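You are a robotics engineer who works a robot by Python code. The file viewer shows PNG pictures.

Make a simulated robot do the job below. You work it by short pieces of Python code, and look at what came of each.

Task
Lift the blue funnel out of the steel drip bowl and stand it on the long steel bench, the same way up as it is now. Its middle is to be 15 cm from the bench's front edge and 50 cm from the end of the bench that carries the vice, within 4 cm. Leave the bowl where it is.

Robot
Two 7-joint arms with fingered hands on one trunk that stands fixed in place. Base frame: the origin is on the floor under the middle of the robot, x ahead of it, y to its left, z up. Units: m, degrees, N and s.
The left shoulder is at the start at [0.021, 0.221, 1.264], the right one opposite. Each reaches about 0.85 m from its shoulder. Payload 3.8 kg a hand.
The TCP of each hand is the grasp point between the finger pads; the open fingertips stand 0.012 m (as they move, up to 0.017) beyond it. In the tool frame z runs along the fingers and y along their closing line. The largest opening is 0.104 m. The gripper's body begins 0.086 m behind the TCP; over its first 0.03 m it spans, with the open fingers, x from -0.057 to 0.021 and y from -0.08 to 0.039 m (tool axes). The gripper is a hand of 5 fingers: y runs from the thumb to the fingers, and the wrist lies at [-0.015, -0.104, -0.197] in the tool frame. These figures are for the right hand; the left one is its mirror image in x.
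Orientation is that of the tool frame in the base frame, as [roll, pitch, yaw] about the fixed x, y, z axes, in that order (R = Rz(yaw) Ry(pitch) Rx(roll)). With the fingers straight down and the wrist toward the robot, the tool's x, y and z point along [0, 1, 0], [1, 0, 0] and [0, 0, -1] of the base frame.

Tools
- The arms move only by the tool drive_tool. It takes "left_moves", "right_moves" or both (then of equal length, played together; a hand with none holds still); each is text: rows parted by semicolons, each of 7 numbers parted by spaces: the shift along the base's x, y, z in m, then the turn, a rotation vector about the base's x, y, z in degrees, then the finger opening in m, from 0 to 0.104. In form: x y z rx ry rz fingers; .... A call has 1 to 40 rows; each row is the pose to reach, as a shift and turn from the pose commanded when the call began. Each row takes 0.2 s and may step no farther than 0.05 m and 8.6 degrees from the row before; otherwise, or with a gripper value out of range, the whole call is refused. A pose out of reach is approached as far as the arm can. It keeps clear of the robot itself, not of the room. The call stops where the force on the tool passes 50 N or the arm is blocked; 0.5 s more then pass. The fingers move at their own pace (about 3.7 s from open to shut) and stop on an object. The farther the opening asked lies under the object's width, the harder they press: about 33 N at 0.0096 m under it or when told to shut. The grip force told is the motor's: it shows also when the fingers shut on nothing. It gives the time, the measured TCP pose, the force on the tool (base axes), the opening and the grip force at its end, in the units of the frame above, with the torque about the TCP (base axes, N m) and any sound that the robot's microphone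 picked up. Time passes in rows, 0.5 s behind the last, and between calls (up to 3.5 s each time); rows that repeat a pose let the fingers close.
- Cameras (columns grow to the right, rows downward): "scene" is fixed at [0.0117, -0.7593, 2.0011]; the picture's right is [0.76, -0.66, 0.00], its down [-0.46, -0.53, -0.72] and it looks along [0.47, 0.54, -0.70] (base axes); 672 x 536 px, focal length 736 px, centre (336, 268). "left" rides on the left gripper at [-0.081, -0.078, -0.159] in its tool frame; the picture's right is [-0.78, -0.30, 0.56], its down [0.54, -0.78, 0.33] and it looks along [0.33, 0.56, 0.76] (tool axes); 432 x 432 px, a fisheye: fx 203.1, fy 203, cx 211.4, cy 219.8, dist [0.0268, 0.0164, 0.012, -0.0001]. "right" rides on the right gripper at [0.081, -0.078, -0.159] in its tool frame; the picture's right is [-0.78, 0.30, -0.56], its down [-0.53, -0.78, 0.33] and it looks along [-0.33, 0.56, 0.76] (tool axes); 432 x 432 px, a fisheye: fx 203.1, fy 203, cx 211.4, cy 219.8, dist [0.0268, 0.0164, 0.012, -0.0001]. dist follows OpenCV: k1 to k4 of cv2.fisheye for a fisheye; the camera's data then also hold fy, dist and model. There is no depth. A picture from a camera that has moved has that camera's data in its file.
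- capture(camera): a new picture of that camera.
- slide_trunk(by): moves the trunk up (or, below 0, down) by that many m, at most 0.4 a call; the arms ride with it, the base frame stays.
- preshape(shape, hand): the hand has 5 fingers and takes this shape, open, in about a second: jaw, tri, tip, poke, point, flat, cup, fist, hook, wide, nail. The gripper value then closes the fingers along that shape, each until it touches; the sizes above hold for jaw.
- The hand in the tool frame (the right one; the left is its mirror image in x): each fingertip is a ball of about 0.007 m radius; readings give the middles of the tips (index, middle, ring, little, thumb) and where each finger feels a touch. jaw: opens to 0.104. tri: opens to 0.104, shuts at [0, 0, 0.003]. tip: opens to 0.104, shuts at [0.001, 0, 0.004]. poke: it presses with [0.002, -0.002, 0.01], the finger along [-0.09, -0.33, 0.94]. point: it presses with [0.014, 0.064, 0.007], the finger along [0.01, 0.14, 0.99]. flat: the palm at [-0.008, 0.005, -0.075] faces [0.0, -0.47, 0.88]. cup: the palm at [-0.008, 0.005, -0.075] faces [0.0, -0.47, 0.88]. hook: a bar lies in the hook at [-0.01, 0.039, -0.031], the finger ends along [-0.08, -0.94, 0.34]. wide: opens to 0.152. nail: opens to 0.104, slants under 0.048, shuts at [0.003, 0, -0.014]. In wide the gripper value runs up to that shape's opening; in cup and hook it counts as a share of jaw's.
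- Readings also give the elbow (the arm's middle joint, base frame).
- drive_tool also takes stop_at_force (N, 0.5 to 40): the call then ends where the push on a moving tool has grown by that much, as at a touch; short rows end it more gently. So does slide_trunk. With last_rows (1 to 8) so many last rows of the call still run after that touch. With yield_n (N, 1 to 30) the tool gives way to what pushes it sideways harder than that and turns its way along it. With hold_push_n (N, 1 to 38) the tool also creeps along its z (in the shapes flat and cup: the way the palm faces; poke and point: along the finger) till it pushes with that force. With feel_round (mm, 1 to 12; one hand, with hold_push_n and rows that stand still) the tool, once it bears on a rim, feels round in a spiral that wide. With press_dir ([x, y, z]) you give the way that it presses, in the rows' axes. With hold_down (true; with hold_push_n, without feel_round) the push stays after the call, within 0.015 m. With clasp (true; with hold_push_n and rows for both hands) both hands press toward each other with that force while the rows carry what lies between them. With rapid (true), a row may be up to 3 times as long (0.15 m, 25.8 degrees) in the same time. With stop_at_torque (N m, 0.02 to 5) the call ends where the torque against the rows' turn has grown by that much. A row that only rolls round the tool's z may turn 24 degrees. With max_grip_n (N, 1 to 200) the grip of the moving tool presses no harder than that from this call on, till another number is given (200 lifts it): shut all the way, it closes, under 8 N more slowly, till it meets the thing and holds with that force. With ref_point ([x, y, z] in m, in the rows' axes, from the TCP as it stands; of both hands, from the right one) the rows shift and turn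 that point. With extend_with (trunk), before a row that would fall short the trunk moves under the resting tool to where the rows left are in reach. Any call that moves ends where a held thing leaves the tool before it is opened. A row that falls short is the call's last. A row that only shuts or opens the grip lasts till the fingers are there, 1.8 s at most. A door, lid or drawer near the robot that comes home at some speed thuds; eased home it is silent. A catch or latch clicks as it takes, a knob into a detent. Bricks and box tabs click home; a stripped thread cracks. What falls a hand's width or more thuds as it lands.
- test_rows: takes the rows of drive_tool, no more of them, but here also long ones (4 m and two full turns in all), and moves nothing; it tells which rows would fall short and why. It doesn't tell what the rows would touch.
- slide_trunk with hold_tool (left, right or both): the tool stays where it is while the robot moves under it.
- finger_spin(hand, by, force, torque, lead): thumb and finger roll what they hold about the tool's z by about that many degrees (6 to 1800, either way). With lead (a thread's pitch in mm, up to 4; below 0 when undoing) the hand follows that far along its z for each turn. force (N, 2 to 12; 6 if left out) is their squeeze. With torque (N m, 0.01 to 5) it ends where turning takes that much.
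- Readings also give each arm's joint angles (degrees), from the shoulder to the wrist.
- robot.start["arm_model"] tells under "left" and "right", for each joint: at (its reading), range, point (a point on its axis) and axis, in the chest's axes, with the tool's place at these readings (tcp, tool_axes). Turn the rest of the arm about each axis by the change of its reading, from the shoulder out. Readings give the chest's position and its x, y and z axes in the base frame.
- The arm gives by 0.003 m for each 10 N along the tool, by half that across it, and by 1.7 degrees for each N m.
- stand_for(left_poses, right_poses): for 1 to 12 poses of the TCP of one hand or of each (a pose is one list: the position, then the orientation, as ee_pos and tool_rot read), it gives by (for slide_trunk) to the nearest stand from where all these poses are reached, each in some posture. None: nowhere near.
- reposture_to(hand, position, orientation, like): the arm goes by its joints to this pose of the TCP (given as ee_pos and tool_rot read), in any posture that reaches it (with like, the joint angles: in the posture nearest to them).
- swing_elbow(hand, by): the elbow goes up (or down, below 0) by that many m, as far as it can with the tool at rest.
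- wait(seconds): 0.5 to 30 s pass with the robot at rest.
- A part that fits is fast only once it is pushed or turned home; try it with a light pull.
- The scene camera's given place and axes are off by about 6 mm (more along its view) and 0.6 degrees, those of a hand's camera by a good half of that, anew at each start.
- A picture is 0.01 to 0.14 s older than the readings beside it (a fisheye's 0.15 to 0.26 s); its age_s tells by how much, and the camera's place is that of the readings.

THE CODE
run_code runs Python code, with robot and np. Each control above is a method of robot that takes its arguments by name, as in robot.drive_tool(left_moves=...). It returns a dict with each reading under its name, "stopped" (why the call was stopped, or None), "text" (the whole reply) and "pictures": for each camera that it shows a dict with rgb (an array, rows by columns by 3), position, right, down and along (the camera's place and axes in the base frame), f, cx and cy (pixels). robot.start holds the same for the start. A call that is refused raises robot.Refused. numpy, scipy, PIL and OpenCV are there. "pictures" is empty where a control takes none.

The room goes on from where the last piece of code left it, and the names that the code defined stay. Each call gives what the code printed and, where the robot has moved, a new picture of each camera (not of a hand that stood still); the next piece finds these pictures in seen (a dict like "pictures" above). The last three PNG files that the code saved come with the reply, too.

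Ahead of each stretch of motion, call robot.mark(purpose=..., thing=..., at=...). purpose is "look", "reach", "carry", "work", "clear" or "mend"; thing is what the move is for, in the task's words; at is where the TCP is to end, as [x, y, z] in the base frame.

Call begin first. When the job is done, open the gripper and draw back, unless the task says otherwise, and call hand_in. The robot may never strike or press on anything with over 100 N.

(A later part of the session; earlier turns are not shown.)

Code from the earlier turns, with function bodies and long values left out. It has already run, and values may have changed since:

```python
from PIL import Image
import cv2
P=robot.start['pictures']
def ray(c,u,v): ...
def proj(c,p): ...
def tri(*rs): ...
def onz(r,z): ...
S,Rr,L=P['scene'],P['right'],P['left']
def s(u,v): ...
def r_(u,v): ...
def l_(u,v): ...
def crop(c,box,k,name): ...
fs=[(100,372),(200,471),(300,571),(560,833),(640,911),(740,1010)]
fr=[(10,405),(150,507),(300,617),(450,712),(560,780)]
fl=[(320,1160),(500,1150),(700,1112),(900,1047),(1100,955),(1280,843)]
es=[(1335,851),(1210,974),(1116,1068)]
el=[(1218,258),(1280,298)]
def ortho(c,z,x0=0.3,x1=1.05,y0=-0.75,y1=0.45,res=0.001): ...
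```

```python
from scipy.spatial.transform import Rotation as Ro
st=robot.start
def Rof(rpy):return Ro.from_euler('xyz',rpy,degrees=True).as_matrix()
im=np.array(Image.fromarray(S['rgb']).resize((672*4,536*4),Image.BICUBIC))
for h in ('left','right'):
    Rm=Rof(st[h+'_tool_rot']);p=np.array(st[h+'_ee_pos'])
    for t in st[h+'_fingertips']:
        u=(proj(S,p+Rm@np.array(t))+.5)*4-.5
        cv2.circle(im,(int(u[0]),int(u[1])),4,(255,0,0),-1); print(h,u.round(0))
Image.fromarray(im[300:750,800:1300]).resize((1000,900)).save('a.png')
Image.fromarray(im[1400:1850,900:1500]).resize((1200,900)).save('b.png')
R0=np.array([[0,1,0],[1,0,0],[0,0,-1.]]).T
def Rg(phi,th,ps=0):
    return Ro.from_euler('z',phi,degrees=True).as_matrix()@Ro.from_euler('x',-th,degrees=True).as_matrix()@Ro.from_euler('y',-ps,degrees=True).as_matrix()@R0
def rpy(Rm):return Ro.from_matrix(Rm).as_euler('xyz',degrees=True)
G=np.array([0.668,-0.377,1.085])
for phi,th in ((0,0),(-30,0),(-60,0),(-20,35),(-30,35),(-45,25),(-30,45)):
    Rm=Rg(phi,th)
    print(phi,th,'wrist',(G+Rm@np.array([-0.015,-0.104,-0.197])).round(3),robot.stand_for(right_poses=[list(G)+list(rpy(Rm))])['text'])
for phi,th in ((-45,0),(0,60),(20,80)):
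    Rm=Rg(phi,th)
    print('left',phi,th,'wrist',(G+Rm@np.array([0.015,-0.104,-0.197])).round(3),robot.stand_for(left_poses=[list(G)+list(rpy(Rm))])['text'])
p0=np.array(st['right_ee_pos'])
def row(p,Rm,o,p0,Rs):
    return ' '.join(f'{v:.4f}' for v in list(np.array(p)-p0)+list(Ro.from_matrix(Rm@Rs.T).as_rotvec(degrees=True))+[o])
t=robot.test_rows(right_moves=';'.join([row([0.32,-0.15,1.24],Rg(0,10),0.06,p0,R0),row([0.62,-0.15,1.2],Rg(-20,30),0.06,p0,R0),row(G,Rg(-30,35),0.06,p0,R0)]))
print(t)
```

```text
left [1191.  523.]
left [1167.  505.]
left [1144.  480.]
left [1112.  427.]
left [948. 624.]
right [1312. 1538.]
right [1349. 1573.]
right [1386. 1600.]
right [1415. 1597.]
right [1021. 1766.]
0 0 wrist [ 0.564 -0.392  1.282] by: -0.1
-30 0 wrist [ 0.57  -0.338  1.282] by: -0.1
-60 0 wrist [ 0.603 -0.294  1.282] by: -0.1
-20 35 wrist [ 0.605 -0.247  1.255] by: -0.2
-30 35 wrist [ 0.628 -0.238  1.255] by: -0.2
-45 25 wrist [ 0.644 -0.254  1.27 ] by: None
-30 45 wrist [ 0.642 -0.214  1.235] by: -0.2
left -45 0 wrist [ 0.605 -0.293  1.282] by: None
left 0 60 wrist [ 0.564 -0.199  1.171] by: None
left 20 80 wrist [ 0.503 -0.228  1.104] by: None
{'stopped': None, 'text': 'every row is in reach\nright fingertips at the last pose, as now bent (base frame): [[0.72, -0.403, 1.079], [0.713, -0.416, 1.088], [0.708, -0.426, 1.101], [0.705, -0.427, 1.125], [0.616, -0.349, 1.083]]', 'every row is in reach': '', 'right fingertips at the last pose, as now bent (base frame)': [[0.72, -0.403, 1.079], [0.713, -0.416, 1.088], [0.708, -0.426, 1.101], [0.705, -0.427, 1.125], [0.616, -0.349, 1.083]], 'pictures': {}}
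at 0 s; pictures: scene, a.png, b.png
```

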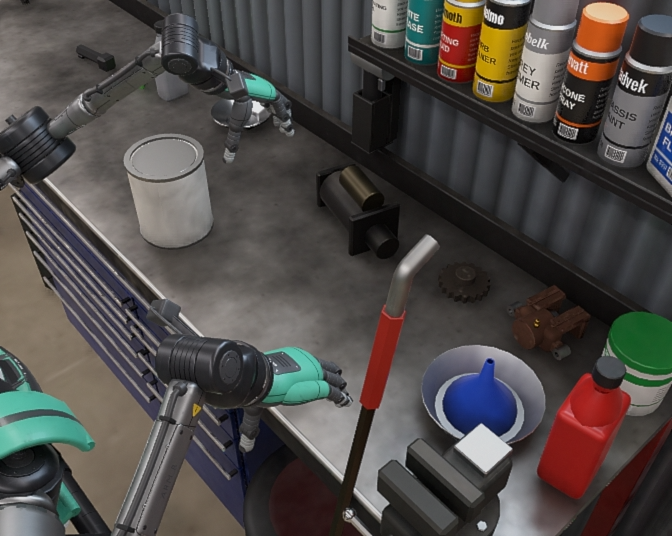

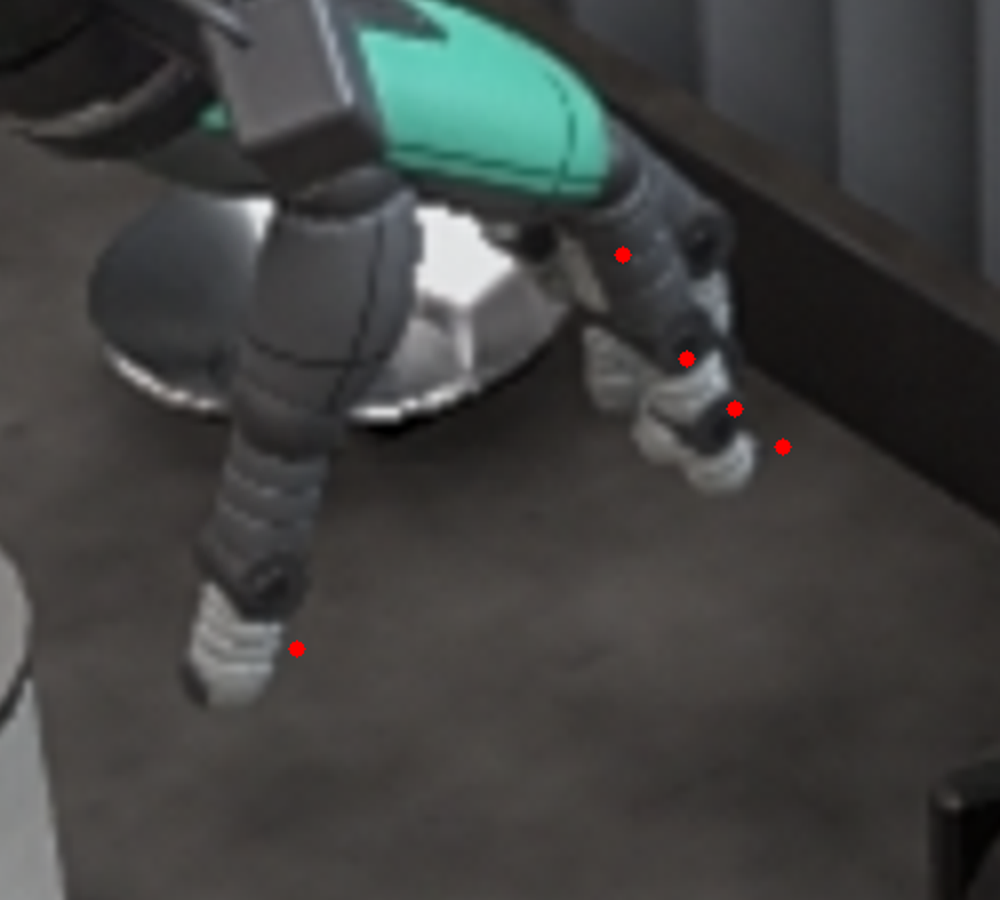

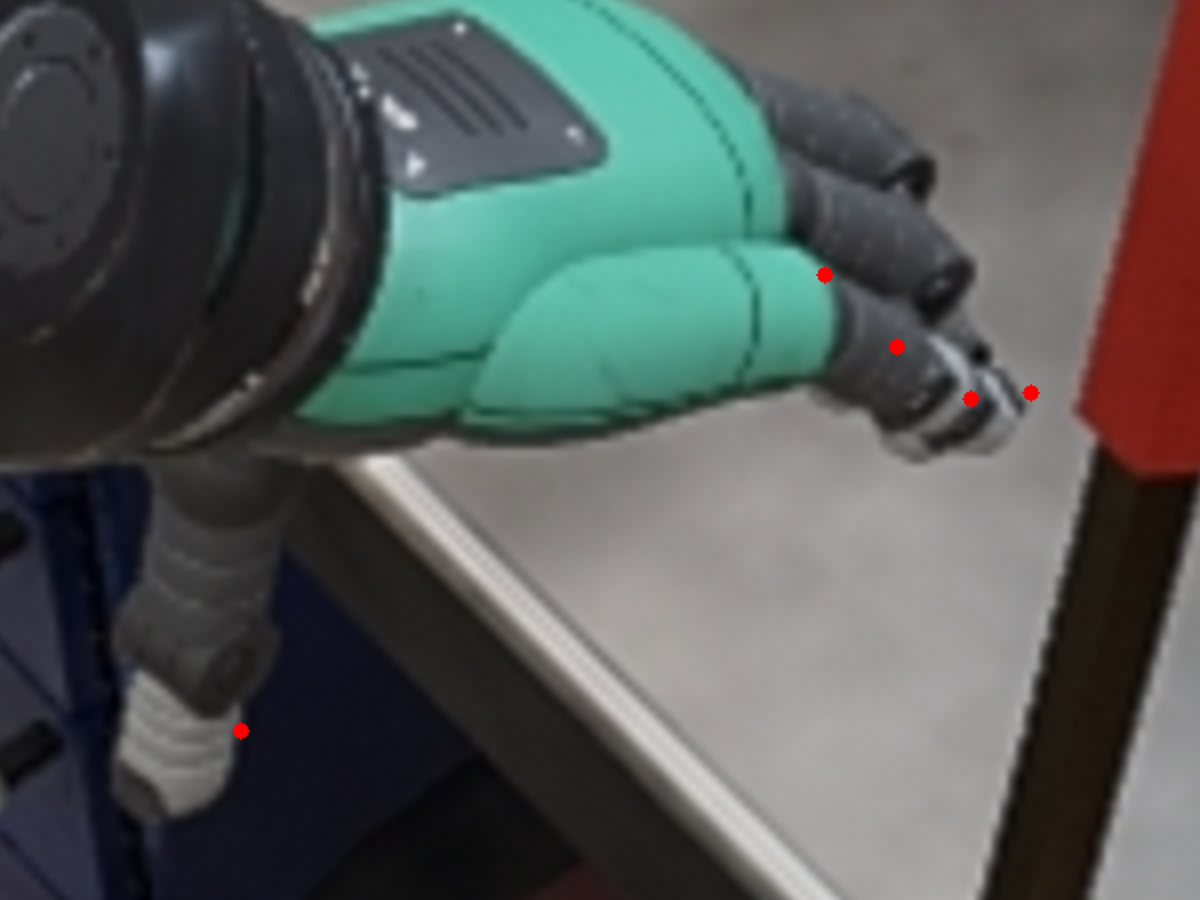

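```python
from scipy.optimize import least_squares
def corr(c,e):
    # e: rotvec (rad) and shift, both in the camera's own axes
    A=np.stack([c['right'],c['down'],c['along']],1)
    U,_,Vt=np.linalg.svd(A);A=U@Vt
    B=A@Ro.from_rotvec(e[:3]).as_matrix()
    d=dict(c);d['right'],d['down'],d['along']=B[:,0],B[:,1],B[:,2];d['position']=np.array(c['position'])+A@e[3:6]
    return d
def px(u,v,k,o=(0,0)):return np.array([(u+.5)/k-.5+o[0],(v+.5)/k-.5+o[1]])
def tipw(st,h,i):return np.array(st[h+'_ee_pos'])+Rof(st[h+'_tool_rot'])@np.array(st[h+'_fingertips'][i])
known=[('scene',S,tipw(st,'left',0),px(1159,531,4)),('scene',S,tipw(st,'left',4),px(915,636,4)),('scene',S,tipw(st,'right',4),px(987.5,1785,4)),('scene',S,tipw(st,'right',3),px(1387,1612,4))]
pts={
'spout':[('scene',S,px(450,206,5,(400,320))),('left',L,px(716,412,9,(340,80))),('right',Rr,px(418,268,6,(160,110)))],
'nip':[('scene',S,px(1073,645,2)),('left',L,px(160,278,9,(340,80))),('right',Rr,px(383,134,6,(160,110)))],
'gear':[('scene',S,px(930,545,2)),('left',L,px(912,438,3))],
'corner':[('scene',S,px(702,510,2)),('left',L,px(797,653,3)),('right',Rr,px(338,260,3))],
'corner2':[('scene',S,px(637,414,2)),('left',L,px(643,695,3)),('right',Rr,px(263,178,3))],
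'eye':[('scene',S,px(783,174,5,(400,320))),('left',L,px(260,295,9,(340,80)))],
'eye2':[('scene',S,px(1022,622,2)),('left',L,px(1002,385,3)),('right',Rr,px(265,80,6,(160,110)))],
'ball':[('scene',S,px(698,1028,2)),('right',Rr,px(108,955,6,(160,110)))],
}
idx={'scene':0,'left':1,'right':2}
lines=[('scene',S,px(*p,2)) for p in fs]+[('right',Rr,px(*p,3)) for p in fr]+[('left',L,px(*p,3)) for p in fl]
ends=[('scene',S,px(*p,2)) for p in es]+[('left',L,px(*p,3)) for p in el]
def BA():
    names=list(pts)
    x0=np.concatenate([np.zeros(18),[0.98,0.41,0,-0.598]]+[tri(*[ray(c,*u) for _,c,u in pts[n]])[0] for n in names])
    def res(x):
        E=x[:18].reshape(3,6);z,xf,a,ye=x[18:22];out=[]
        for i in range(3):
            k=1 if i==0 else 0.6
            out+=list(E[i,:3]/np.radians(0.45*k))+list(E[i,3:]/(np.array([0.004,0.004,0.007])*k))
        for n,c,p,u in known: out+=list((proj(corr(c,E[idx[n]]),p)-u)/(1.0 if n=='scene' else 2.0))
        for j,nm in enumerate(names):
            for n,c,u in pts[nm]: out+=list((proj(corr(c,E[idx[n]]),x[22+3*j:25+3*j])-u)/0.6)
        for n,c,u in lines:
            q=onz(ray(corr(c,E[idx[n]]),*u),z-0.002);out.append((q[0]-xf-a*q[1])/0.002)
        for n,c,u in ends:
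            q=onz(ray(corr(c,E[idx[n]]),*u),z);out.append((q[1]-ye+a*(q[0]-xf))/0.003)
        for nm in ('corner','corner2'): out.append((x[24+3*names.index(nm)]-z)/0.003)
        return np.array(out)
    o=least_squares(res,x0,x_scale=0.01)
    print('cost',o.cost,len(o.fun),'bench z,xf,a,yend',o.x[18:22].round(4))
    E=o.x[:18].reshape(3,6);print(np.degrees(E[:,:3]).round(2),E[:,3:].round(4))
    Q={n:o.x[22+3*j:25+3*j] for j,n in enumerate(names)}
    for n in Q:print(n,Q[n].round(4))
    return E,Q,o.x[18:22]
E,Q,B=BA()
Sc,Lc,Rc=corr(S,E[0]),corr(L,E[1]),corr(Rr,E[2])
def s(u,v):return ray(Sc,*px(u,v,2))
def r_(u,v):return ray(Rc,*px(u,v,3))
def l_(u,v):return ray(Lc,*px(u,v,3))
print('bar tip',tri(s(866,483),r_(1008,215)))
print('bar bend',tri(s(808,545),r_(972,298)))
print('grip top',tri(s(787,625),r_(860,392)))
print('grip bot',tri(s(740,810),r_(620,597)))
print('shelf corner',tri(s(697,73),l_(340,388)))
print('bottle cap',tri(s(1220,733),r_(915,503)))
print('cleaner',tri(s(1290,675),l_(1155,175)))
print('bracket tip',tri(s(1130,358),l_(835,172),r_(730,192)))
print('vice jaw corner',tri(ray(Sc,*px(100,592,5,(400,320))),ray(Rc,*px(390,635,6,(160,110)))))
for n,c in (('a',Sc),('b',Lc),('c',Rc)): Image.fromarray(ortho(c,B[0],0.5,0.9,-0.62,-0.2,0.0005)).save(n+'.png')
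```

```text
cost 13.771131008543438 92 bench z,xf,a,yend [ 0.9807  0.413  -0.0033 -0.6016]
[[ 0.35  0.47  0.29]
 [-0.16  0.19 -0.18]
 [-0.1   0.19 -0.28]] [[ 0.002   0.0021  0.0059]
 [ 0.0005 -0.0004 -0.0012]
 [ 0.0006  0.      0.0074]]
spout [ 0.6691 -0.3792  1.1057]
nip [ 0.8389 -0.3522  1.0457]
gear [ 0.8655 -0.1704  1.0168]
corner [0.7613 0.037  0.9816]
corner2 [0.8142 0.1991 0.98  ]
eye [ 0.843  -0.4024  1.0025]
eye2 [ 0.8675 -0.2835  1.0009]
ball [ 0.3605 -0.3977  1.0405]
bar tip (array([ 0.5302, -0.348 ,  1.4194]), [0.0041, 0.0041])
bar bend (array([ 0.4855, -0.3491,  1.3916]), [0.0009, 0.0009])
grip top (array([ 0.4724, -0.3492,  1.3328]), [0.0002, 0.0002])
grip bot (array([ 0.4416, -0.3486,  1.1714]), [0.001, 0.001])
shelf corner (array([0.8192, 0.1163, 1.4036]), [0.0003, 0.0003])
bottle cap (array([ 0.6905, -0.543 ,  1.2269]), [0.0015, 0.0015])
cleaner (array([ 0.8837, -0.5134,  1.113 ]), [0.0001, 0.0001])
bracket tip (array([ 0.9983, -0.25  ,  1.2187]), [0.0014, 0.0013, 0.0022])
vice jaw corner (array([ 0.475 , -0.4133,  1.1275]), [0.0015, 0.0015])
at 0 s; pictures: a.png, b.png, c.png
```

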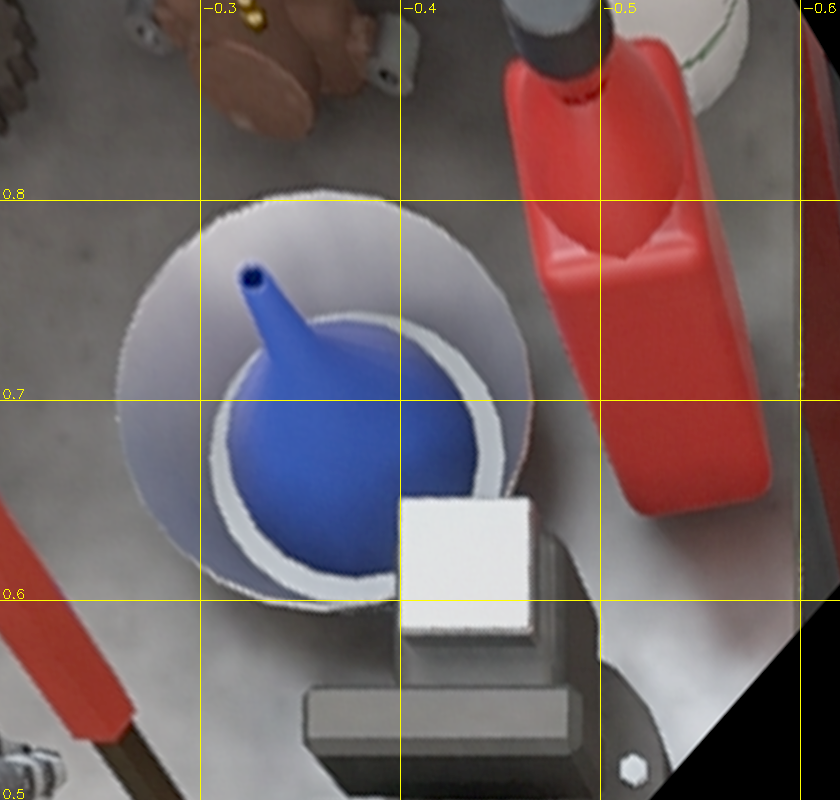

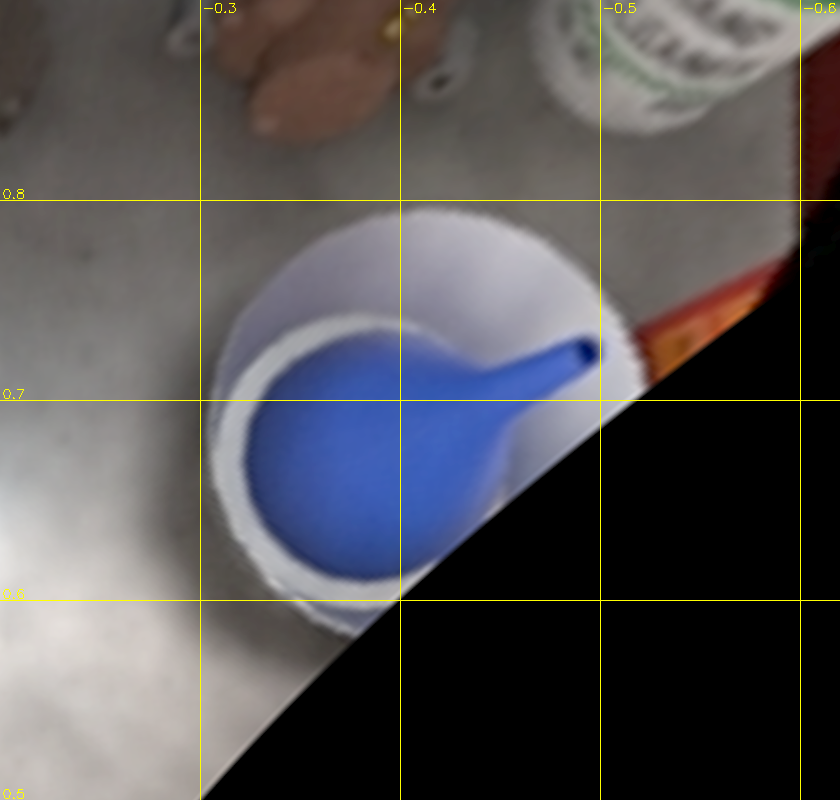

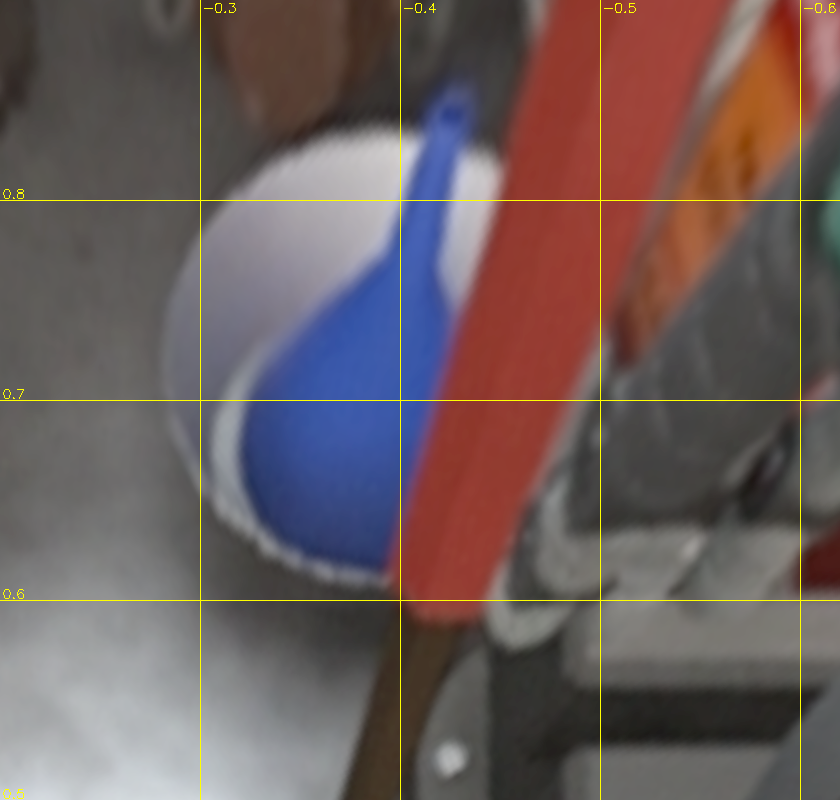

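```python
AM=robot.start['arm_model']
CP=np.array(st['chest position']);CA=np.array(st['chest axes']).T
def fk(q,h='right',cp=None,ca=None):
    cp=CP if cp is None else cp; ca=CA if ca is None else ca
    m=AM[h];Rm=np.eye(3);t=np.zeros(3);J=[];Ax=[]
    for i in range(7):
        p=np.array(m['point'][i]);a=np.array(m['axis'][i]);a=a/np.linalg.norm(a)
        J.append(cp+ca@(Rm@p+t));Ax.append(ca@Rm@a)
        Ri=Ro.from_rotvec(a*np.radians(q[i]-m['at'][i])).as_matrix()
        t=Rm@(p-Ri@p)+t;Rm=Rm@Ri
    return cp+ca@(Rm@np.array(m['tcp'])+t),ca@Rm@np.array(m['tool_axes']).T,np.array(J),np.array(Ax)
q0=np.array(st['right_joint angles'])
im=np.array(Image.fromarray(S['rgb']).resize((1344,1072),Image.BICUBIC))
for h in ('left','right'):
    p,Rm,J,Ax=fk(st[h+'_joint angles'],h);print(h,p.round(3),J.round(3))
    for a,rad in [(J[3],0.06),(J[4],0.035),((J[4]+J[5])/2,0.03),(J[5],0.04),(J[6],0.045)]:
        u=(proj(Sc,a)+.5)*2;d=(a-Sc['position'])@Sc['along']
        cv2.circle(im,(int(u[0]),int(u[1])),int(rad/d*736*2),(255,0,0),1)
Image.fromarray(im).save('a.png')
def jac(q):
    p,Rm,J,Ax=fk(q)
    return p,Rm,J,np.vstack([np.cross(Ax,p-J).T,Ax.T*0.3])
def ik(q,pt,Rt,n=30):
    q=np.array(q,float)
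    for _ in range(n):
        p,Rm,J,Jm=jac(q)
        e=np.r_[pt-p,0.3*Ro.from_matrix(Rt@Rm.T).as_rotvec()]
        if np.linalg.norm(e)<1e-4:break
        dq=Jm.T@np.linalg.solve(Jm@Jm.T+1e-4*np.eye(6),e)
        q+=np.degrees(dq*min(1,0.2/np.abs(dq).max()))
    return q,np.linalg.norm(e)
BAR=np.vstack([np.linspace([0.2,-0.349,0],[0.4416,-0.349,1.171],120),np.linspace([0.4416,-0.349,1.171],[0.4855,-0.349,1.392],30),np.linspace([0.4855,-0.349,1.392],[0.53,-0.348,1.42],8)])
from scipy.spatial.distance import cdist
def spheres(q,h='right',cp=None,ca=None):
    p,Rm,J,Ax=fk(q,h,cp,ca)
    o={'upper':(np.linspace(J[1],J[3],8),0.055),'elbow':(J[3:4],0.07),'fore':(np.linspace(J[4],J[5],14),0.035),'wrist':(np.linspace(J[5],J[6],3),0.048),
       'body':(np.linspace(J[6],p+Rm@[-0.018,-0.03,-0.115],4),0.05),'palm':(np.linspace(p+Rm@[-0.018,-0.03,-0.115],p+Rm@[-0.018,0.03,-0.07],4),0.042),
       'fing':(np.array([p+Rm@[x,y,z] for x in (0.01,-0.018,-0.045) for y,z in ((0.06,0),(0.06,-0.04))]),0.015),'thumb':(np.linspace(p+Rm@[0,-0.06,0],p+Rm@[0,-0.04,-0.09],4),0.016),'cam':((p+Rm@[0.081,-0.078,-0.159])[None],0.035)}
    if h=='left':
        M=lambda a:p+((a-p)@Rm*[-1,1,1])@Rm.T
        for k in ('palm','fing','thumb','cam'):o[k]=(M(o[k][0]),o[k][1])
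    return o
LS=spheres(st['left_joint angles'],'left')
def clr(q,cp=None,ca=None):
    o=spheres(q,'right',cp,ca)
    b=min((cdist(a,BAR).min()-r-0.018,k) for k,(a,r) in o.items())
    l=min((cdist(a,a2).min()-r-r2,k+'/'+k2) for k,(a,r) in o.items() for k2,(a2,r2) in LS.items())
    return (round(float(b[0]),3),b[1]),(round(float(l[0]),3),l[1])
from scipy.spatial.transform import Slerp
def follow(q,poses):
    out=[]
    for p,Rm in poses:
        q,e=ik(q,p,Rm);out.append((q,e))
    return out
def lin(wps,n=8):
    o=[]
    for (a,Ra),(b,Rb) in zip(wps[:-1],wps[1:]):
        sl=Slerp([0,1],Ro.from_matrix([Ra,Rb]))
        for t in np.linspace(0,1,n+1)[1:]:o.append((np.array(a)*(1-t)+np.array(b)*t,sl(t).as_matrix()))
    return o
G=np.array([0.669,-0.379,1.083])
for phi,th in ((-20,35),(-30,35),(-30,25),(-40,25),(-20,45),(-30,45),(-15,55),(-45,15)):
    o=follow(q0,lin([(p0,R0),([0.33,-0.22,1.2],Rg(0,15)),([0.62,-0.25,1.15],Rg(phi,th)),(G,Rg(phi,th))]))
    q,e=o[-1];J=fk(q)[2]
    print(phi,th,q.round(0),round(e,4),'elbow',J[3].round(3),'wrist',J[5].round(3),clr(q))
```

```text
left [0.573 0.055 1.327] [[0.021 0.151 1.264]
 [0.021 0.22  1.264]
 [0.104 0.244 1.279]
 [0.301 0.277 1.331]
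 [0.372 0.221 1.392]
 [0.468 0.07  1.524]
 [0.501 0.07  1.481]]
right [ 0.307 -0.342  1.263] [[ 0.021 -0.153  1.264]
 [ 0.021 -0.222  1.264]
 [-0.012 -0.302  1.279]
 [-0.067 -0.494  1.332]
 [ 0.024 -0.466  1.384]
 [ 0.203 -0.357  1.46 ]
 [ 0.236 -0.357  1.416]]
-20 35 [-65. 164.  28.  51.  92. -60.  44.] 0.0 elbow [ 0.293 -0.29   1.35 ] wrist [ 0.605 -0.249  1.253] ((0.021, 'fore'), (0.237, 'fore/cam'))
-30 35 [-72. 169.  28.  36.  97. -68.  43.] 0.0001 elbow [ 0.307 -0.263  1.316] wrist [ 0.629 -0.239  1.253] ((0.037, 'fore'), (0.231, 'fore/cam'))
-30 25 [-66. 163.  30.  46.  98. -62.  48.] 0.0 elbow [ 0.294 -0.295  1.343] wrist [ 0.613 -0.266  1.268] ((0.009, 'fore'), (0.244, 'fore/cam'))
-40 25 [-74. 168.  30.  30. 103. -70.  48.] 0.0 elbow [ 0.307 -0.267  1.31 ] wrist [ 0.634 -0.258  1.268] ((0.025, 'fore'), (0.237, 'fore/cam'))
-20 45 [-69. 169.  25.  45.  90. -65.  41.] 0.0 elbow [ 0.303 -0.264  1.331] wrist [ 0.615 -0.222  1.233] ((0.046, 'fore'), (0.22, 'wrist/fing'))
-30 45 [-85. 178.  26.  11.  97. -74.  29.] 0.0002 elbow [ 0.314 -0.219  1.249] wrist [ 0.643 -0.215  1.233] ((0.071, 'fore'), (0.214, 'wrist/fing'))
-15 55 [-69. 172.  21.  48.  84. -65.  41.] 0.0 elbow [ 0.305 -0.252  1.33 ] wrist [ 0.608 -0.204  1.208] ((0.061, 'fore'), (0.214, 'wrist/fing'))
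-45 15 [-68. 163.  31.  40. 103. -66.  59.] 0.0 elbow [ 0.297 -0.293  1.334] wrist [ 0.621 -0.279  1.277] ((0.002, 'fore'), (0.248, 'fore/cam'))
at 0 s; pictures: a.png
```

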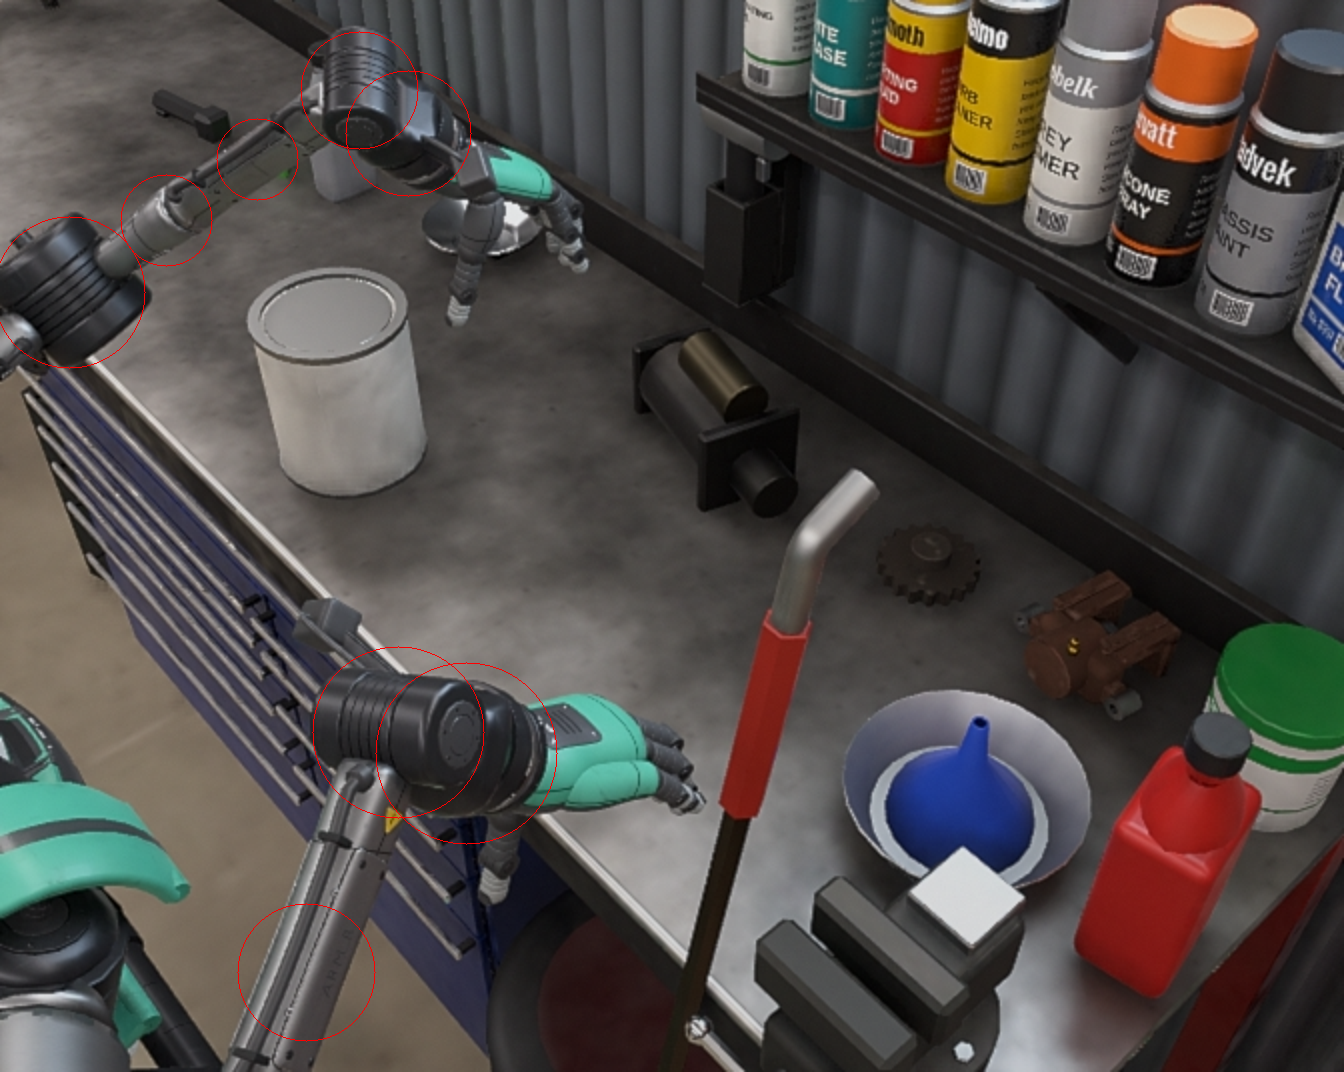

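```python
RG=np.array(AM['right']['range'])
def selfmotion(p,Rm,seed=(80,25,-40,50,90,-70,40),n=60,step=6):
    q,e=ik(seed,p,Rm,200);out=[]
    for sg in (1,-1):
        qq=q.copy();prev=None;o=[]
        for i in range(n):
            Jm=jac(qq)[3];nv=np.linalg.svd(Jm)[2][-1]
            if prev is None:nv=nv*sg*np.sign(nv[2])
            elif nv@prev<0:nv=-nv
            prev=nv;qq,e=ik(qq+nv*step,p,Rm)
            if e>1e-3 or (qq<RG[:,0]).any() or (qq>RG[:,1]).any():break
            o.append(qq)
        out=o[::-1]+[q] if sg==1 else out+o
    return out
for phi,th in ((-30,35),(-20,45),(-15,50),(-10,55),(-5,60)):
    print(phi,th)
    for q in selfmotion(G,Rg(phi,th))[::6]:
        J=fk(q)[2];print('  ',q.round(0),J[3].round(3),clr(q)[0])
```

```text
-30 35
   [ 100.  -15.  119.   36. -162.  -55.   19.] [ 0.309 -0.172  1.289] (0.1, 'fore')
   [  93.  -17.   95.   36. -136.  -58.   13.] [ 0.309 -0.165  1.265] (0.104, 'fore')
   [  85.  -16.   71.   36. -112.  -64.    9.] [ 0.308 -0.168  1.238] (0.103, 'fore')
   [ 78. -12.  46.  36. -88. -71.   7.] [ 0.307 -0.182  1.214] (0.096, 'fore')
   [ 74.  -5.  21.  36. -64. -78.   9.] [ 0.306 -0.206  1.198] (0.081, 'fore')
   [ 73.   3.  -3.  35. -40. -84.  14.] [ 0.305 -0.235  1.193] (0.058, 'fore')
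   [ 75.  11. -28.  35. -16. -87.  20.] [ 0.305 -0.263  1.201] (0.035, 'fore')
   [ 80.  17. -52.  35.   7. -88.  27.] [ 0.304 -0.284  1.22 ] (0.017, 'fore')
   [ 87.  20. -78.  35.  30. -86.  34.] [ 0.305 -0.295  1.246] (0.009, 'fore')
   [  96.   20. -104.   36.   53.  -81.   39.] [ 0.305 -0.295  1.274] (0.01, 'fore')
   [ 103.   16. -129.   36.   76.  -75.   42.] [ 0.306 -0.283  1.299] (0.021, 'fore')
-20 45
   [  81.  -23.   68.   45. -113.  -56.   -4.] [ 0.298 -0.136  1.218] (0.122, 'fore')
   [ 72. -17.  44.  45. -90. -64.  -6.] [ 0.296 -0.155  1.187] (0.114, 'fore')
   [ 67.  -9.  20.  45. -68. -73.  -4.] [ 0.295 -0.188  1.164] (0.096, 'fore')
   [ 65.   2.  -4.  45. -45. -81.   1.] [ 0.294 -0.229  1.158] (0.069, 'fore')
   [ 68.  12. -28.  45. -22. -86.   9.] [ 0.295 -0.268  1.17 ] (0.039, 'fore')
   [ 75.  19. -52.  45.   1. -88.  18.] [ 0.296 -0.297  1.196] (0.017, 'fore')
   [ 84.  23. -77.  45.  23. -86.  27.] [ 0.298 -0.312  1.231] (0.008, 'fore')
   [  95.   23. -103.   45.   44.  -81.   34.] [ 0.3   -0.312  1.269] (0.009, 'fore')
   [ 104.   19. -129.   45.   65.  -74.   39.] [ 0.302 -0.296  1.304] (0.022, 'fore')
-15 50
   [  72.  -23.   53.   51. -100.  -56.  -12.] [ 0.288 -0.131  1.186] (0.124, 'fore')
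   [ 65. -15.  29.  51. -78. -66. -11.] [ 0.287 -0.163  1.155] (0.112, 'fore')
   [ 61.  -3.   5.  51. -56. -75.  -7.] [ 0.286 -0.207  1.139] (0.087, 'fore')
   [ 63.   8. -18.  51. -33. -83.   0.] [ 0.287 -0.255  1.145] (0.054, 'fore')
   [ 68.  18. -42.  51. -11. -87.  10.] [ 0.289 -0.294  1.169] (0.025, 'fore')
   [ 78.  24. -67.  51.  10. -87.  19.] [ 0.292 -0.318  1.206] (0.01, 'fore')
   [ 89.  26. -92.  51.  31. -83.  28.] [ 0.295 -0.325  1.247] (0.006, 'fore')
   [ 100.   23. -118.   51.   51.  -77.   35.] [ 0.298 -0.315  1.289] (0.014, 'fore')
   [ 109.   16. -143.   51.   72.  -69.   40.] [ 0.3   -0.287  1.324] (0.034, 'fore')
-10 55
   [ 65. -22.  42.  56. -91. -55. -18.] [ 0.278 -0.13   1.156] (0.125, 'fore')
   [ 59. -12.  18.  56. -70. -66. -16.] [ 0.276 -0.173  1.127] (0.107, 'fore')
   [ 57.   1.  -5.  56. -48. -76. -10.] [ 0.276 -0.227  1.119] (0.076, 'fore')
   [ 61.  14. -28.  56. -27. -83.  -1.] [ 0.279 -0.278  1.135] (0.041, 'fore')
   [ 69.  23. -52.  56.  -6. -86.  10.] [ 0.283 -0.315  1.17 ] (0.016, 'fore')
   [ 80.  28. -77.  56.  14. -85.  20.] [ 0.288 -0.334  1.214] (0.005, 'fore')
   [  93.   28. -102.   56.   34.  -81.   29.] [ 0.292 -0.334  1.26 ] (0.006, 'fore')
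   [ 105.   23. -128.   56.   53.  -74.   37.] [ 0.296 -0.315  1.305] (0.02, 'fore')
-5 60
   [ 59. -22.  35.  62. -85. -52. -24.] [ 0.266 -0.129  1.132] (0.123, 'fore')
   [ 53.  -9.  12.  62. -65. -64. -21.] [ 0.264 -0.181  1.104] (0.104, 'fore')
   [ 53.   5. -10.  62. -45. -75. -13.] [ 0.265 -0.242  1.102] (0.069, 'fore')
   [ 58.  18. -33.  62. -24. -82.  -2.] [ 0.269 -0.296  1.126] (0.034, 'fore')
   [ 68.  27. -57.  62.  -4. -85.   9.] [ 0.276 -0.332  1.168] (0.011, 'fore')
   [ 81.  31. -83.  62.  14. -84.  20.] [ 0.282 -0.347  1.217] (0.003, 'fore')
   [  95.   30. -108.   62.   32.  -79.   30.] [ 0.288 -0.343  1.267] (0.007, 'fore')
   [ 107.   23. -134.   62.   51.  -72.   38.] [ 0.293 -0.318  1.315] (0.023, 'fore')
at 0 s; pictures: none, as the robot has not moved
```

```python
RGR=Rg(-25,35)
def pick(p,Rm,ey):
    c=selfmotion(np.array(p),Rm,seed=(65,0,0,60,-40,-80,10),n=25,step=4)
    c=[q for q in c if fk(q)[2][3][2]<1.26]
    return min(c,key=lambda q:abs(fk(q)[2][3][1]-ey))
for tgt in ([0.62,-0.27,1.16],[0.55,-0.2,1.16]):
    qt=pick(tgt,RGR,-0.21);print(tgt,qt.round(0))
    for t in np.linspace(0,1,9):
        q=q0*(1-t)+qt*t;print('  ',fk(q)[0].round(3),fk(q)[2][3].round(3),clr(q))
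def bez(ctrl,t):
    c=np.array(ctrl,float)
    while len(c)>1:c=c[:-1]*(1-t)+c[1:]*t
    return c[0]
def path(ctrl,Ra,Rb,oa,ob,n):
    sl=Slerp([0,1],Ro.from_matrix([Ra,Rb]));o=[]
    for u in np.linspace(0,1,n+1)[1:]:
        t=min(1,0.35*u+0.65*(3*u*u-2*u**3))
        o.append((bez(ctrl,t),sl(t).as_matrix(),oa+(ob-oa)*u))
    return o
def rows(ps,p0,Rs):return ';'.join(row(p,Rm,o,np.array(p0),Rs) for p,Rm,o in ps)
W1=np.array([0.41,-0.19,1.21]);R1=Rg(-8,14)
ps=path([p0,[0.315,-0.21,1.235],W1],Rof(st['right_tool_rot']),R1,0.104,0.06,8)
for (q,e) in follow(q0,[(a,b) for a,b,_ in ps]):print(q.round(0),fk(q)[0].round(3),fk(q)[2][3].round(3),clr(q))
print(robot.test_rows(right_moves=rows(ps,p0,Rof(st['right_tool_rot'])))['text'])
q1=q
qt=pick([0.63,-0.28,1.16],RGR,-0.19);print(qt.round(0))
for t in np.linspace(0,1,9):
    q=q1*(1-t)+qt*t;print('  ',fk(q)[0].round(3),fk(q)[2][3].round(3),clr(q))
```

```text
[0.62, -0.27, 1.16] [  66.   -1.  -14.   64.  -35. -105.    6.]
   [ 0.307 -0.342  1.263] [-0.067 -0.494  1.332] ((0.058, 'fing'), (0.29, 'cam/cam'))
   [ 0.377 -0.378  1.296] [-0.003 -0.512  1.303] ((0.003, 'fing'), (0.271, 'cam/cam'))
   [ 0.443 -0.408  1.32 ] [ 0.064 -0.512  1.274] ((0.011, 'fing'), (0.252, 'cam/cam'))
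   [ 0.503 -0.431  1.327] [ 0.128 -0.495  1.244] ((0.022, 'palm'), (0.234, 'cam/cam'))
   [ 0.554 -0.44   1.312] [ 0.186 -0.46   1.217] ((0.0, 'body'), (0.22, 'cam/cam'))
   [ 0.595 -0.431  1.279] [ 0.234 -0.411  1.193] ((-0.043, 'body'), (0.209, 'cam/cam'))
   [ 0.621 -0.398  1.235] [ 0.27  -0.35   1.176] ((-0.022, 'wrist'), (0.202, 'cam/cam'))
   [ 0.63  -0.343  1.192] [ 0.291 -0.281  1.164] ((0.042, 'fore'), (0.158, 'wrist/cam'))
   [ 0.62 -0.27  1.16] [ 0.295 -0.208  1.161] ((0.111, 'elbow'), (0.108, 'wrist/body'))
[0.55, -0.2, 1.16] [  55.  -11.  -15.   82.  -49. -115.    1.]
   [ 0.307 -0.342  1.263] [-0.067 -0.494  1.332] ((0.058, 'fing'), (0.29, 'cam/cam'))
   [ 0.376 -0.368  1.281] [ 0.004 -0.513  1.301] ((-0.003, 'fing'), (0.266, 'cam/cam'))
   [ 0.442 -0.384  1.294] [ 0.076 -0.511  1.266] ((-0.017, 'palm'), (0.237, 'cam/cam'))
   [ 0.501 -0.391  1.297] [ 0.142 -0.487  1.228] ((-0.029, 'palm'), (0.208, 'cam/cam'))
   [ 0.547 -0.386  1.283] [ 0.198 -0.444  1.191] ((-0.061, 'body'), (0.183, 'cam/cam'))
   [ 0.577 -0.366  1.255] [ 0.241 -0.385  1.159] ((-0.028, 'body'), (0.166, 'cam/cam'))
   [ 0.589 -0.327  1.218] [ 0.267 -0.314  1.134] ((0.03, 'body'), (0.142, 'wrist/cam'))
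   [ 0.58  -0.271  1.183] [ 0.275 -0.237  1.119] ((0.09, 'body'), (0.101, 'wrist/cam'))
   [ 0.55 -0.2   1.16] [ 0.266 -0.158  1.116] ((0.135, 'fing'), (0.056, 'wrist/thumb'))
[ 65. 111. -23. 136. 105. -80.  36.] [ 0.31  -0.323  1.26 ] [-0.05  -0.499  1.332] ((0.055, 'fing'), (0.274, 'cam/cam'))
[ 55. 103. -12. 139. 100. -86.  45.] [ 0.314 -0.295  1.253] [-0.01  -0.508  1.323] ((0.051, 'fing'), (0.252, 'cam/cam'))
[ 26. 107.  15. 140.  99. -82.  53.] [ 0.323 -0.265  1.245] [ 0.008 -0.498  1.362] ((0.05, 'fing'), (0.227, 'cam/cam'))
[ 14. 120.  24. 139. 101. -74.  60.] [ 0.337 -0.238  1.236] [ 0.016 -0.468  1.425] ((0.054, 'fing'), (0.201, 'cam/cam'))
[  5. 131.  30. 137. 101. -69.  65.] [ 0.356 -0.216  1.227] [ 0.038 -0.435  1.466] ((0.06, 'fing'), (0.178, 'cam/cam'))
[ -2. 138.  33. 133. 101. -66.  69.] [ 0.377 -0.202  1.22 ] [ 0.063 -0.406  1.489] ((0.066, 'fing'), (0.159, 'cam/cam'))
[ -7. 143.  34. 129. 100. -65.  71.] [ 0.397 -0.193  1.214] [ 0.084 -0.384  1.501] ((0.071, 'fing'), (0.145, 'cam/cam'))
[-10. 146.  35. 127. 100. -65.  71.] [ 0.41 -0.19  1.21] [ 0.097 -0.372  1.505] ((0.075, 'fing'), (0.136, 'cam/cam'))
every row is in reach
right fingertips at the last pose, as now bent (base frame): [[0.468, -0.193, 1.205], [0.467, -0.21, 1.208], [0.465, -0.225, 1.216], [0.461, -0.235, 1.238], [0.351, -0.182, 1.208]]
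[  67.   -6.   -5.   60.  -45. -100.    3.]
   [ 0.41 -0.19  1.21] [ 0.097 -0.372  1.505] ((0.075, 'fing'), (0.136, 'cam/cam'))
   [ 0.472 -0.309  1.329] [ 0.054 -0.447  1.45 ] ((-0.023, 'palm'), (0.124, 'cam/cam'))
   [ 0.478 -0.461  1.387] [ 0.035 -0.496  1.368] ((0.064, 'thumb'), (0.235, 'cam/cam'))
   [ 0.463 -0.595  1.36 ] [ 0.046 -0.514  1.276] ((0.083, 'cam'), (0.332, 'upper/upper'))
   [ 0.465 -0.665  1.269] [ 0.088 -0.499  1.193] ((0.114, 'cam'), (0.332, 'upper/upper'))
   [ 0.5   -0.653  1.166] [ 0.15  -0.452  1.135] ((0.108, 'cam'), (0.332, 'upper/upper'))
   [ 0.556 -0.566  1.099] [ 0.218 -0.378  1.112] ((0.044, 'fore'), (0.332, 'upper/upper'))
   [ 0.608 -0.433  1.097] [ 0.271 -0.286  1.125] ((-0.013, 'fore'), (0.28, 'wrist/cam'))
   [ 0.63 -0.28  1.16] [ 0.295 -0.187  1.167] ((0.127, 'elbow'), (0.118, 'wrist/body'))
at 0 s; pictures: scene
```

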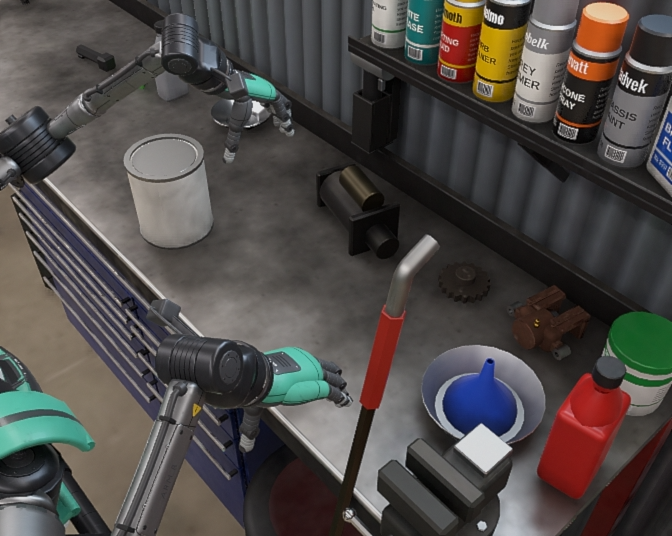

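```python
W1=np.array([0.63,-0.27,1.15])
Rs=Rof(st['right_tool_rot'])
ps=path([p0,[0.30,-0.19,1.22],[0.48,-0.17,1.16],W1],Rs,RGR,0.104,0.055,16)
print(np.linalg.norm(np.diff([p0]+[a for a,_,_ in ps],axis=0),axis=1).round(3))
for p,Rm,o in ps:
    c=selfmotion(p,Rm,seed=(70,50,-50,110,50,-85,40),n=22,step=9)
    cs=[clr(q) for q in c]
    print(p.round(3),len(c),min(x[0] for x in cs),min(x[1] for x in cs))
print(robot.test_rows(right_moves=rows(ps,p0,Rs))['text'])
```

```text
[0.013 0.019 0.022 0.024 0.026 0.028 0.03  0.032 0.034 0.035 0.036 0.034
 0.032 0.028 0.023 0.016]
[ 0.308 -0.328  1.26 ] 23 (0.057, 'fing') (0.278, 'cam/cam')
[ 0.309 -0.31   1.254] 24 (0.056, 'fing') (0.263, 'cam/cam')
[ 0.314 -0.29   1.247] 28 (0.052, 'fing') (0.244, 'cam/cam')
[ 0.322 -0.269  1.238] 18 (0.048, 'fing') (0.223, 'cam/cam')
[ 0.336 -0.249  1.227] 16 (0.046, 'fing') (0.201, 'cam/cam')
[ 0.356 -0.233  1.216] 1 (0.044, 'fing') (0.179, 'cam/cam')
[ 0.38  -0.22   1.205] 1 (0.045, 'fing') (0.159, 'cam/cam')
[ 0.41  -0.211  1.194] 1 (0.05, 'fing') (0.143, 'cam/cam')
[ 0.442 -0.208  1.184] 1 (0.062, 'fing') (0.11, 'cam/thumb')
[ 0.477 -0.21   1.175] 1 (0.079, 'fing') (0.085, 'cam/thumb')
[ 0.511 -0.217  1.167] 1 (0.073, 'fore') (0.075, 'cam/thumb')
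[ 0.543 -0.226  1.161] 1 (0.062, 'fore') (0.082, 'cam/thumb')
[ 0.572 -0.238  1.156] 15 (0.054, 'fore') (0.094, 'wrist/body')
[ 0.597 -0.25   1.153] 30 (0.05, 'fore') (0.099, 'wrist/body')
[ 0.617 -0.262  1.151] 30 (0.048, 'fore') (0.108, 'wrist/body')
[ 0.63 -0.27  1.15] 30 (0.049, 'fore') (0.115, 'wrist/body')
right hand would fall short: row 13, 14, 15, 16 (row 13: joint 1, 2 at its end (1 is at the shoulder); short by 0.016 m and 2.0 degrees; another posture of the arm reaches the last pose; with extend_with the robot looks for a place from which the rows are in reach)
right fingertips at the last pose, as now bent (base frame): [[0.684, -0.292, 1.144], [0.679, -0.305, 1.153], [0.674, -0.316, 1.166], [0.671, -0.316, 1.19], [0.576, -0.246, 1.148]]
at 0 s; pictures: scene
```

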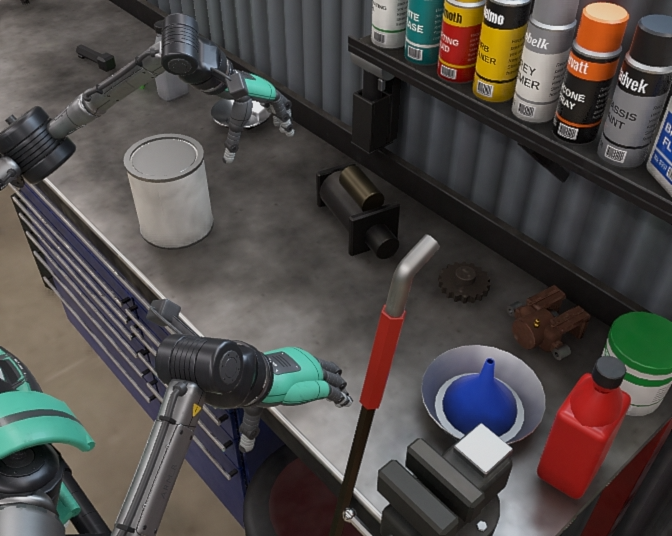

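```python
def path2(ctrl,ang,oa,ob,n):
    o=[]
    for u in np.linspace(0,1,n+1)[1:]:
        t=min(1,0.35*u+0.65*(3*u*u-2*u**3))
        o.append((bez(ctrl,t),Rg(*bez(ang,t)),oa+(ob-oa)*u))
    return o
for z1 in (1.24,1.27,1.30):
  for y1 in (-0.19,-0.15):
    for a1 in ((0,0,0),(0,10,0),(15,0,0),(-10,0,0)):
        ps=path2([p0,[0.30,y1,z1],[0.48,-0.18,1.19],W1],[(0,0,0),a1,(-8,20,0),(-25,35,0)],0.104,0.055,16)
        t=robot.test_rows(right_moves=rows(ps+[(G,RGR,0.05)],p0,Rs))['text'].split('\n')[0]
        print(z1,y1,a1,t[:130])
```

```text
1.24 -0.19 (0, 0, 0) right hand would fall short: row 14, 15, 16, 17 (row 14: joint 1, 2 at its end (1 is at the shoulder); short by 0.025 m and 3.0 de
1.24 -0.19 (0, 10, 0) right hand would fall short: row 14, 15, 16, 17 (row 14: joint 1, 2 at its end (1 is at the shoulder); short by 0.026 m and 3.0 de
1.24 -0.19 (15, 0, 0) every row is in reach
1.24 -0.19 (-10, 0, 0) right hand would fall short: row 14, 15, 16, 17 (row 14: joint 1, 2 at its end (1 is at the shoulder); short by 0.026 m and 3.0 de
1.24 -0.15 (0, 0, 0) right hand would fall short: row 14, 15, 16, 17 (row 14: joint 1, 2 at its end (1 is at the shoulder); short by 0.027 m and 3.0 de
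1.24 -0.15 (0, 10, 0) right hand would fall short: row 14, 15, 16, 17 (row 14: joint 1, 2 at its end (1 is at the shoulder); short by 0.028 m and 3.0 de
1.24 -0.15 (15, 0, 0) every row is in reach
1.24 -0.15 (-10, 0, 0) right hand would fall short: row 14, 15, 16, 17 (row 14: joint 1, 2 at its end (1 is at the shoulder); short by 0.028 m and 3.0 de
1.27 -0.19 (0, 0, 0) right hand would fall short: row 14, 15, 16, 17 (row 14: joint 1, 2 at its end (1 is at the shoulder); short by 0.025 m and 3.0 de
1.27 -0.19 (0, 10, 0) right hand would fall short: row 14, 15, 16, 17 (row 14: joint 1, 2 at its end (1 is at the shoulder); short by 0.026 m and 3.0 de
1.27 -0.19 (15, 0, 0) every row is in reach
1.27 -0.19 (-10, 0, 0) right hand would fall short: row 14, 15, 16, 17 (row 14: joint 1, 2 at its end (1 is at the shoulder); short by 0.026 m and 3.0 de
1.27 -0.15 (0, 0, 0) right hand would fall short: row 14, 15, 16, 17 (row 14: joint 1, 2 at its end (1 is at the shoulder); short by 0.027 m and 3.0 de
1.27 -0.15 (0, 10, 0) right hand would fall short: row 14, 15, 16, 17 (row 14: joint 1, 2 at its end (1 is at the shoulder); short by 0.028 m and 3.0 de
1.27 -0.15 (15, 0, 0) right hand would fall short: row 14, 15, 16, 17 (row 14: joint 1, 2 at its end (1 is at the shoulder); short by 0.026 m and 3.0 de
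1.27 -0.15 (-10, 0, 0) right hand would fall short: row 14, 15, 16, 17 (row 14: joint 1, 2 at its end (1 is at the shoulder); short by 0.028 m and 3.0 de
1.3 -0.19 (0, 0, 0) right hand would fall short: row 14, 15, 16, 17 (row 14: joint 1, 2 at its end (1 is at the shoulder); short by 0.025 m and 3.0 de
1.3 -0.19 (0, 10, 0) right hand would fall short: row 14, 15, 16, 17 (row 14: joint 1, 2 at its end (1 is at the shoulder); short by 0.027 m and 3.0 de
1.3 -0.19 (15, 0, 0) right hand would fall short: row 14, 15, 16, 17 (row 14: joint 1, 2 at its end (1 is at the shoulder); short by 0.024 m and 3.0 de
1.3 -0.19 (-10, 0, 0) right hand would fall short: row 14, 15, 16, 17 (row 14: joint 1, 2 at its end (1 is at the shoulder); short by 0.027 m and 3.0 de
1.3 -0.15 (0, 0, 0) right hand would fall short: row 14, 15, 16, 17 (row 14: joint 1, 2 at its end (1 is at the shoulder); short by 0.027 m and 3.0 de
1.3 -0.15 (0, 10, 0) right hand would fall short: row 14, 15, 16, 17 (row 14: joint 1, 2 at its end (1 is at the shoulder); short by 0.028 m and 3.0 de
1.3 -0.15 (15, 0, 0) right hand would fall short: row 14, 15, 16, 17 (row 14: joint 1, 2 at its end (1 is at the shoulder); short by 0.026 m and 3.0 de
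1.3 -0.15 (-10, 0, 0) right hand would fall short: row 14, 15, 16, 17 (row 14: joint 1, 2 at its end (1 is at the shoulder); short by 0.028 m and 3.0 de
at 0 s; pictures: scene
```

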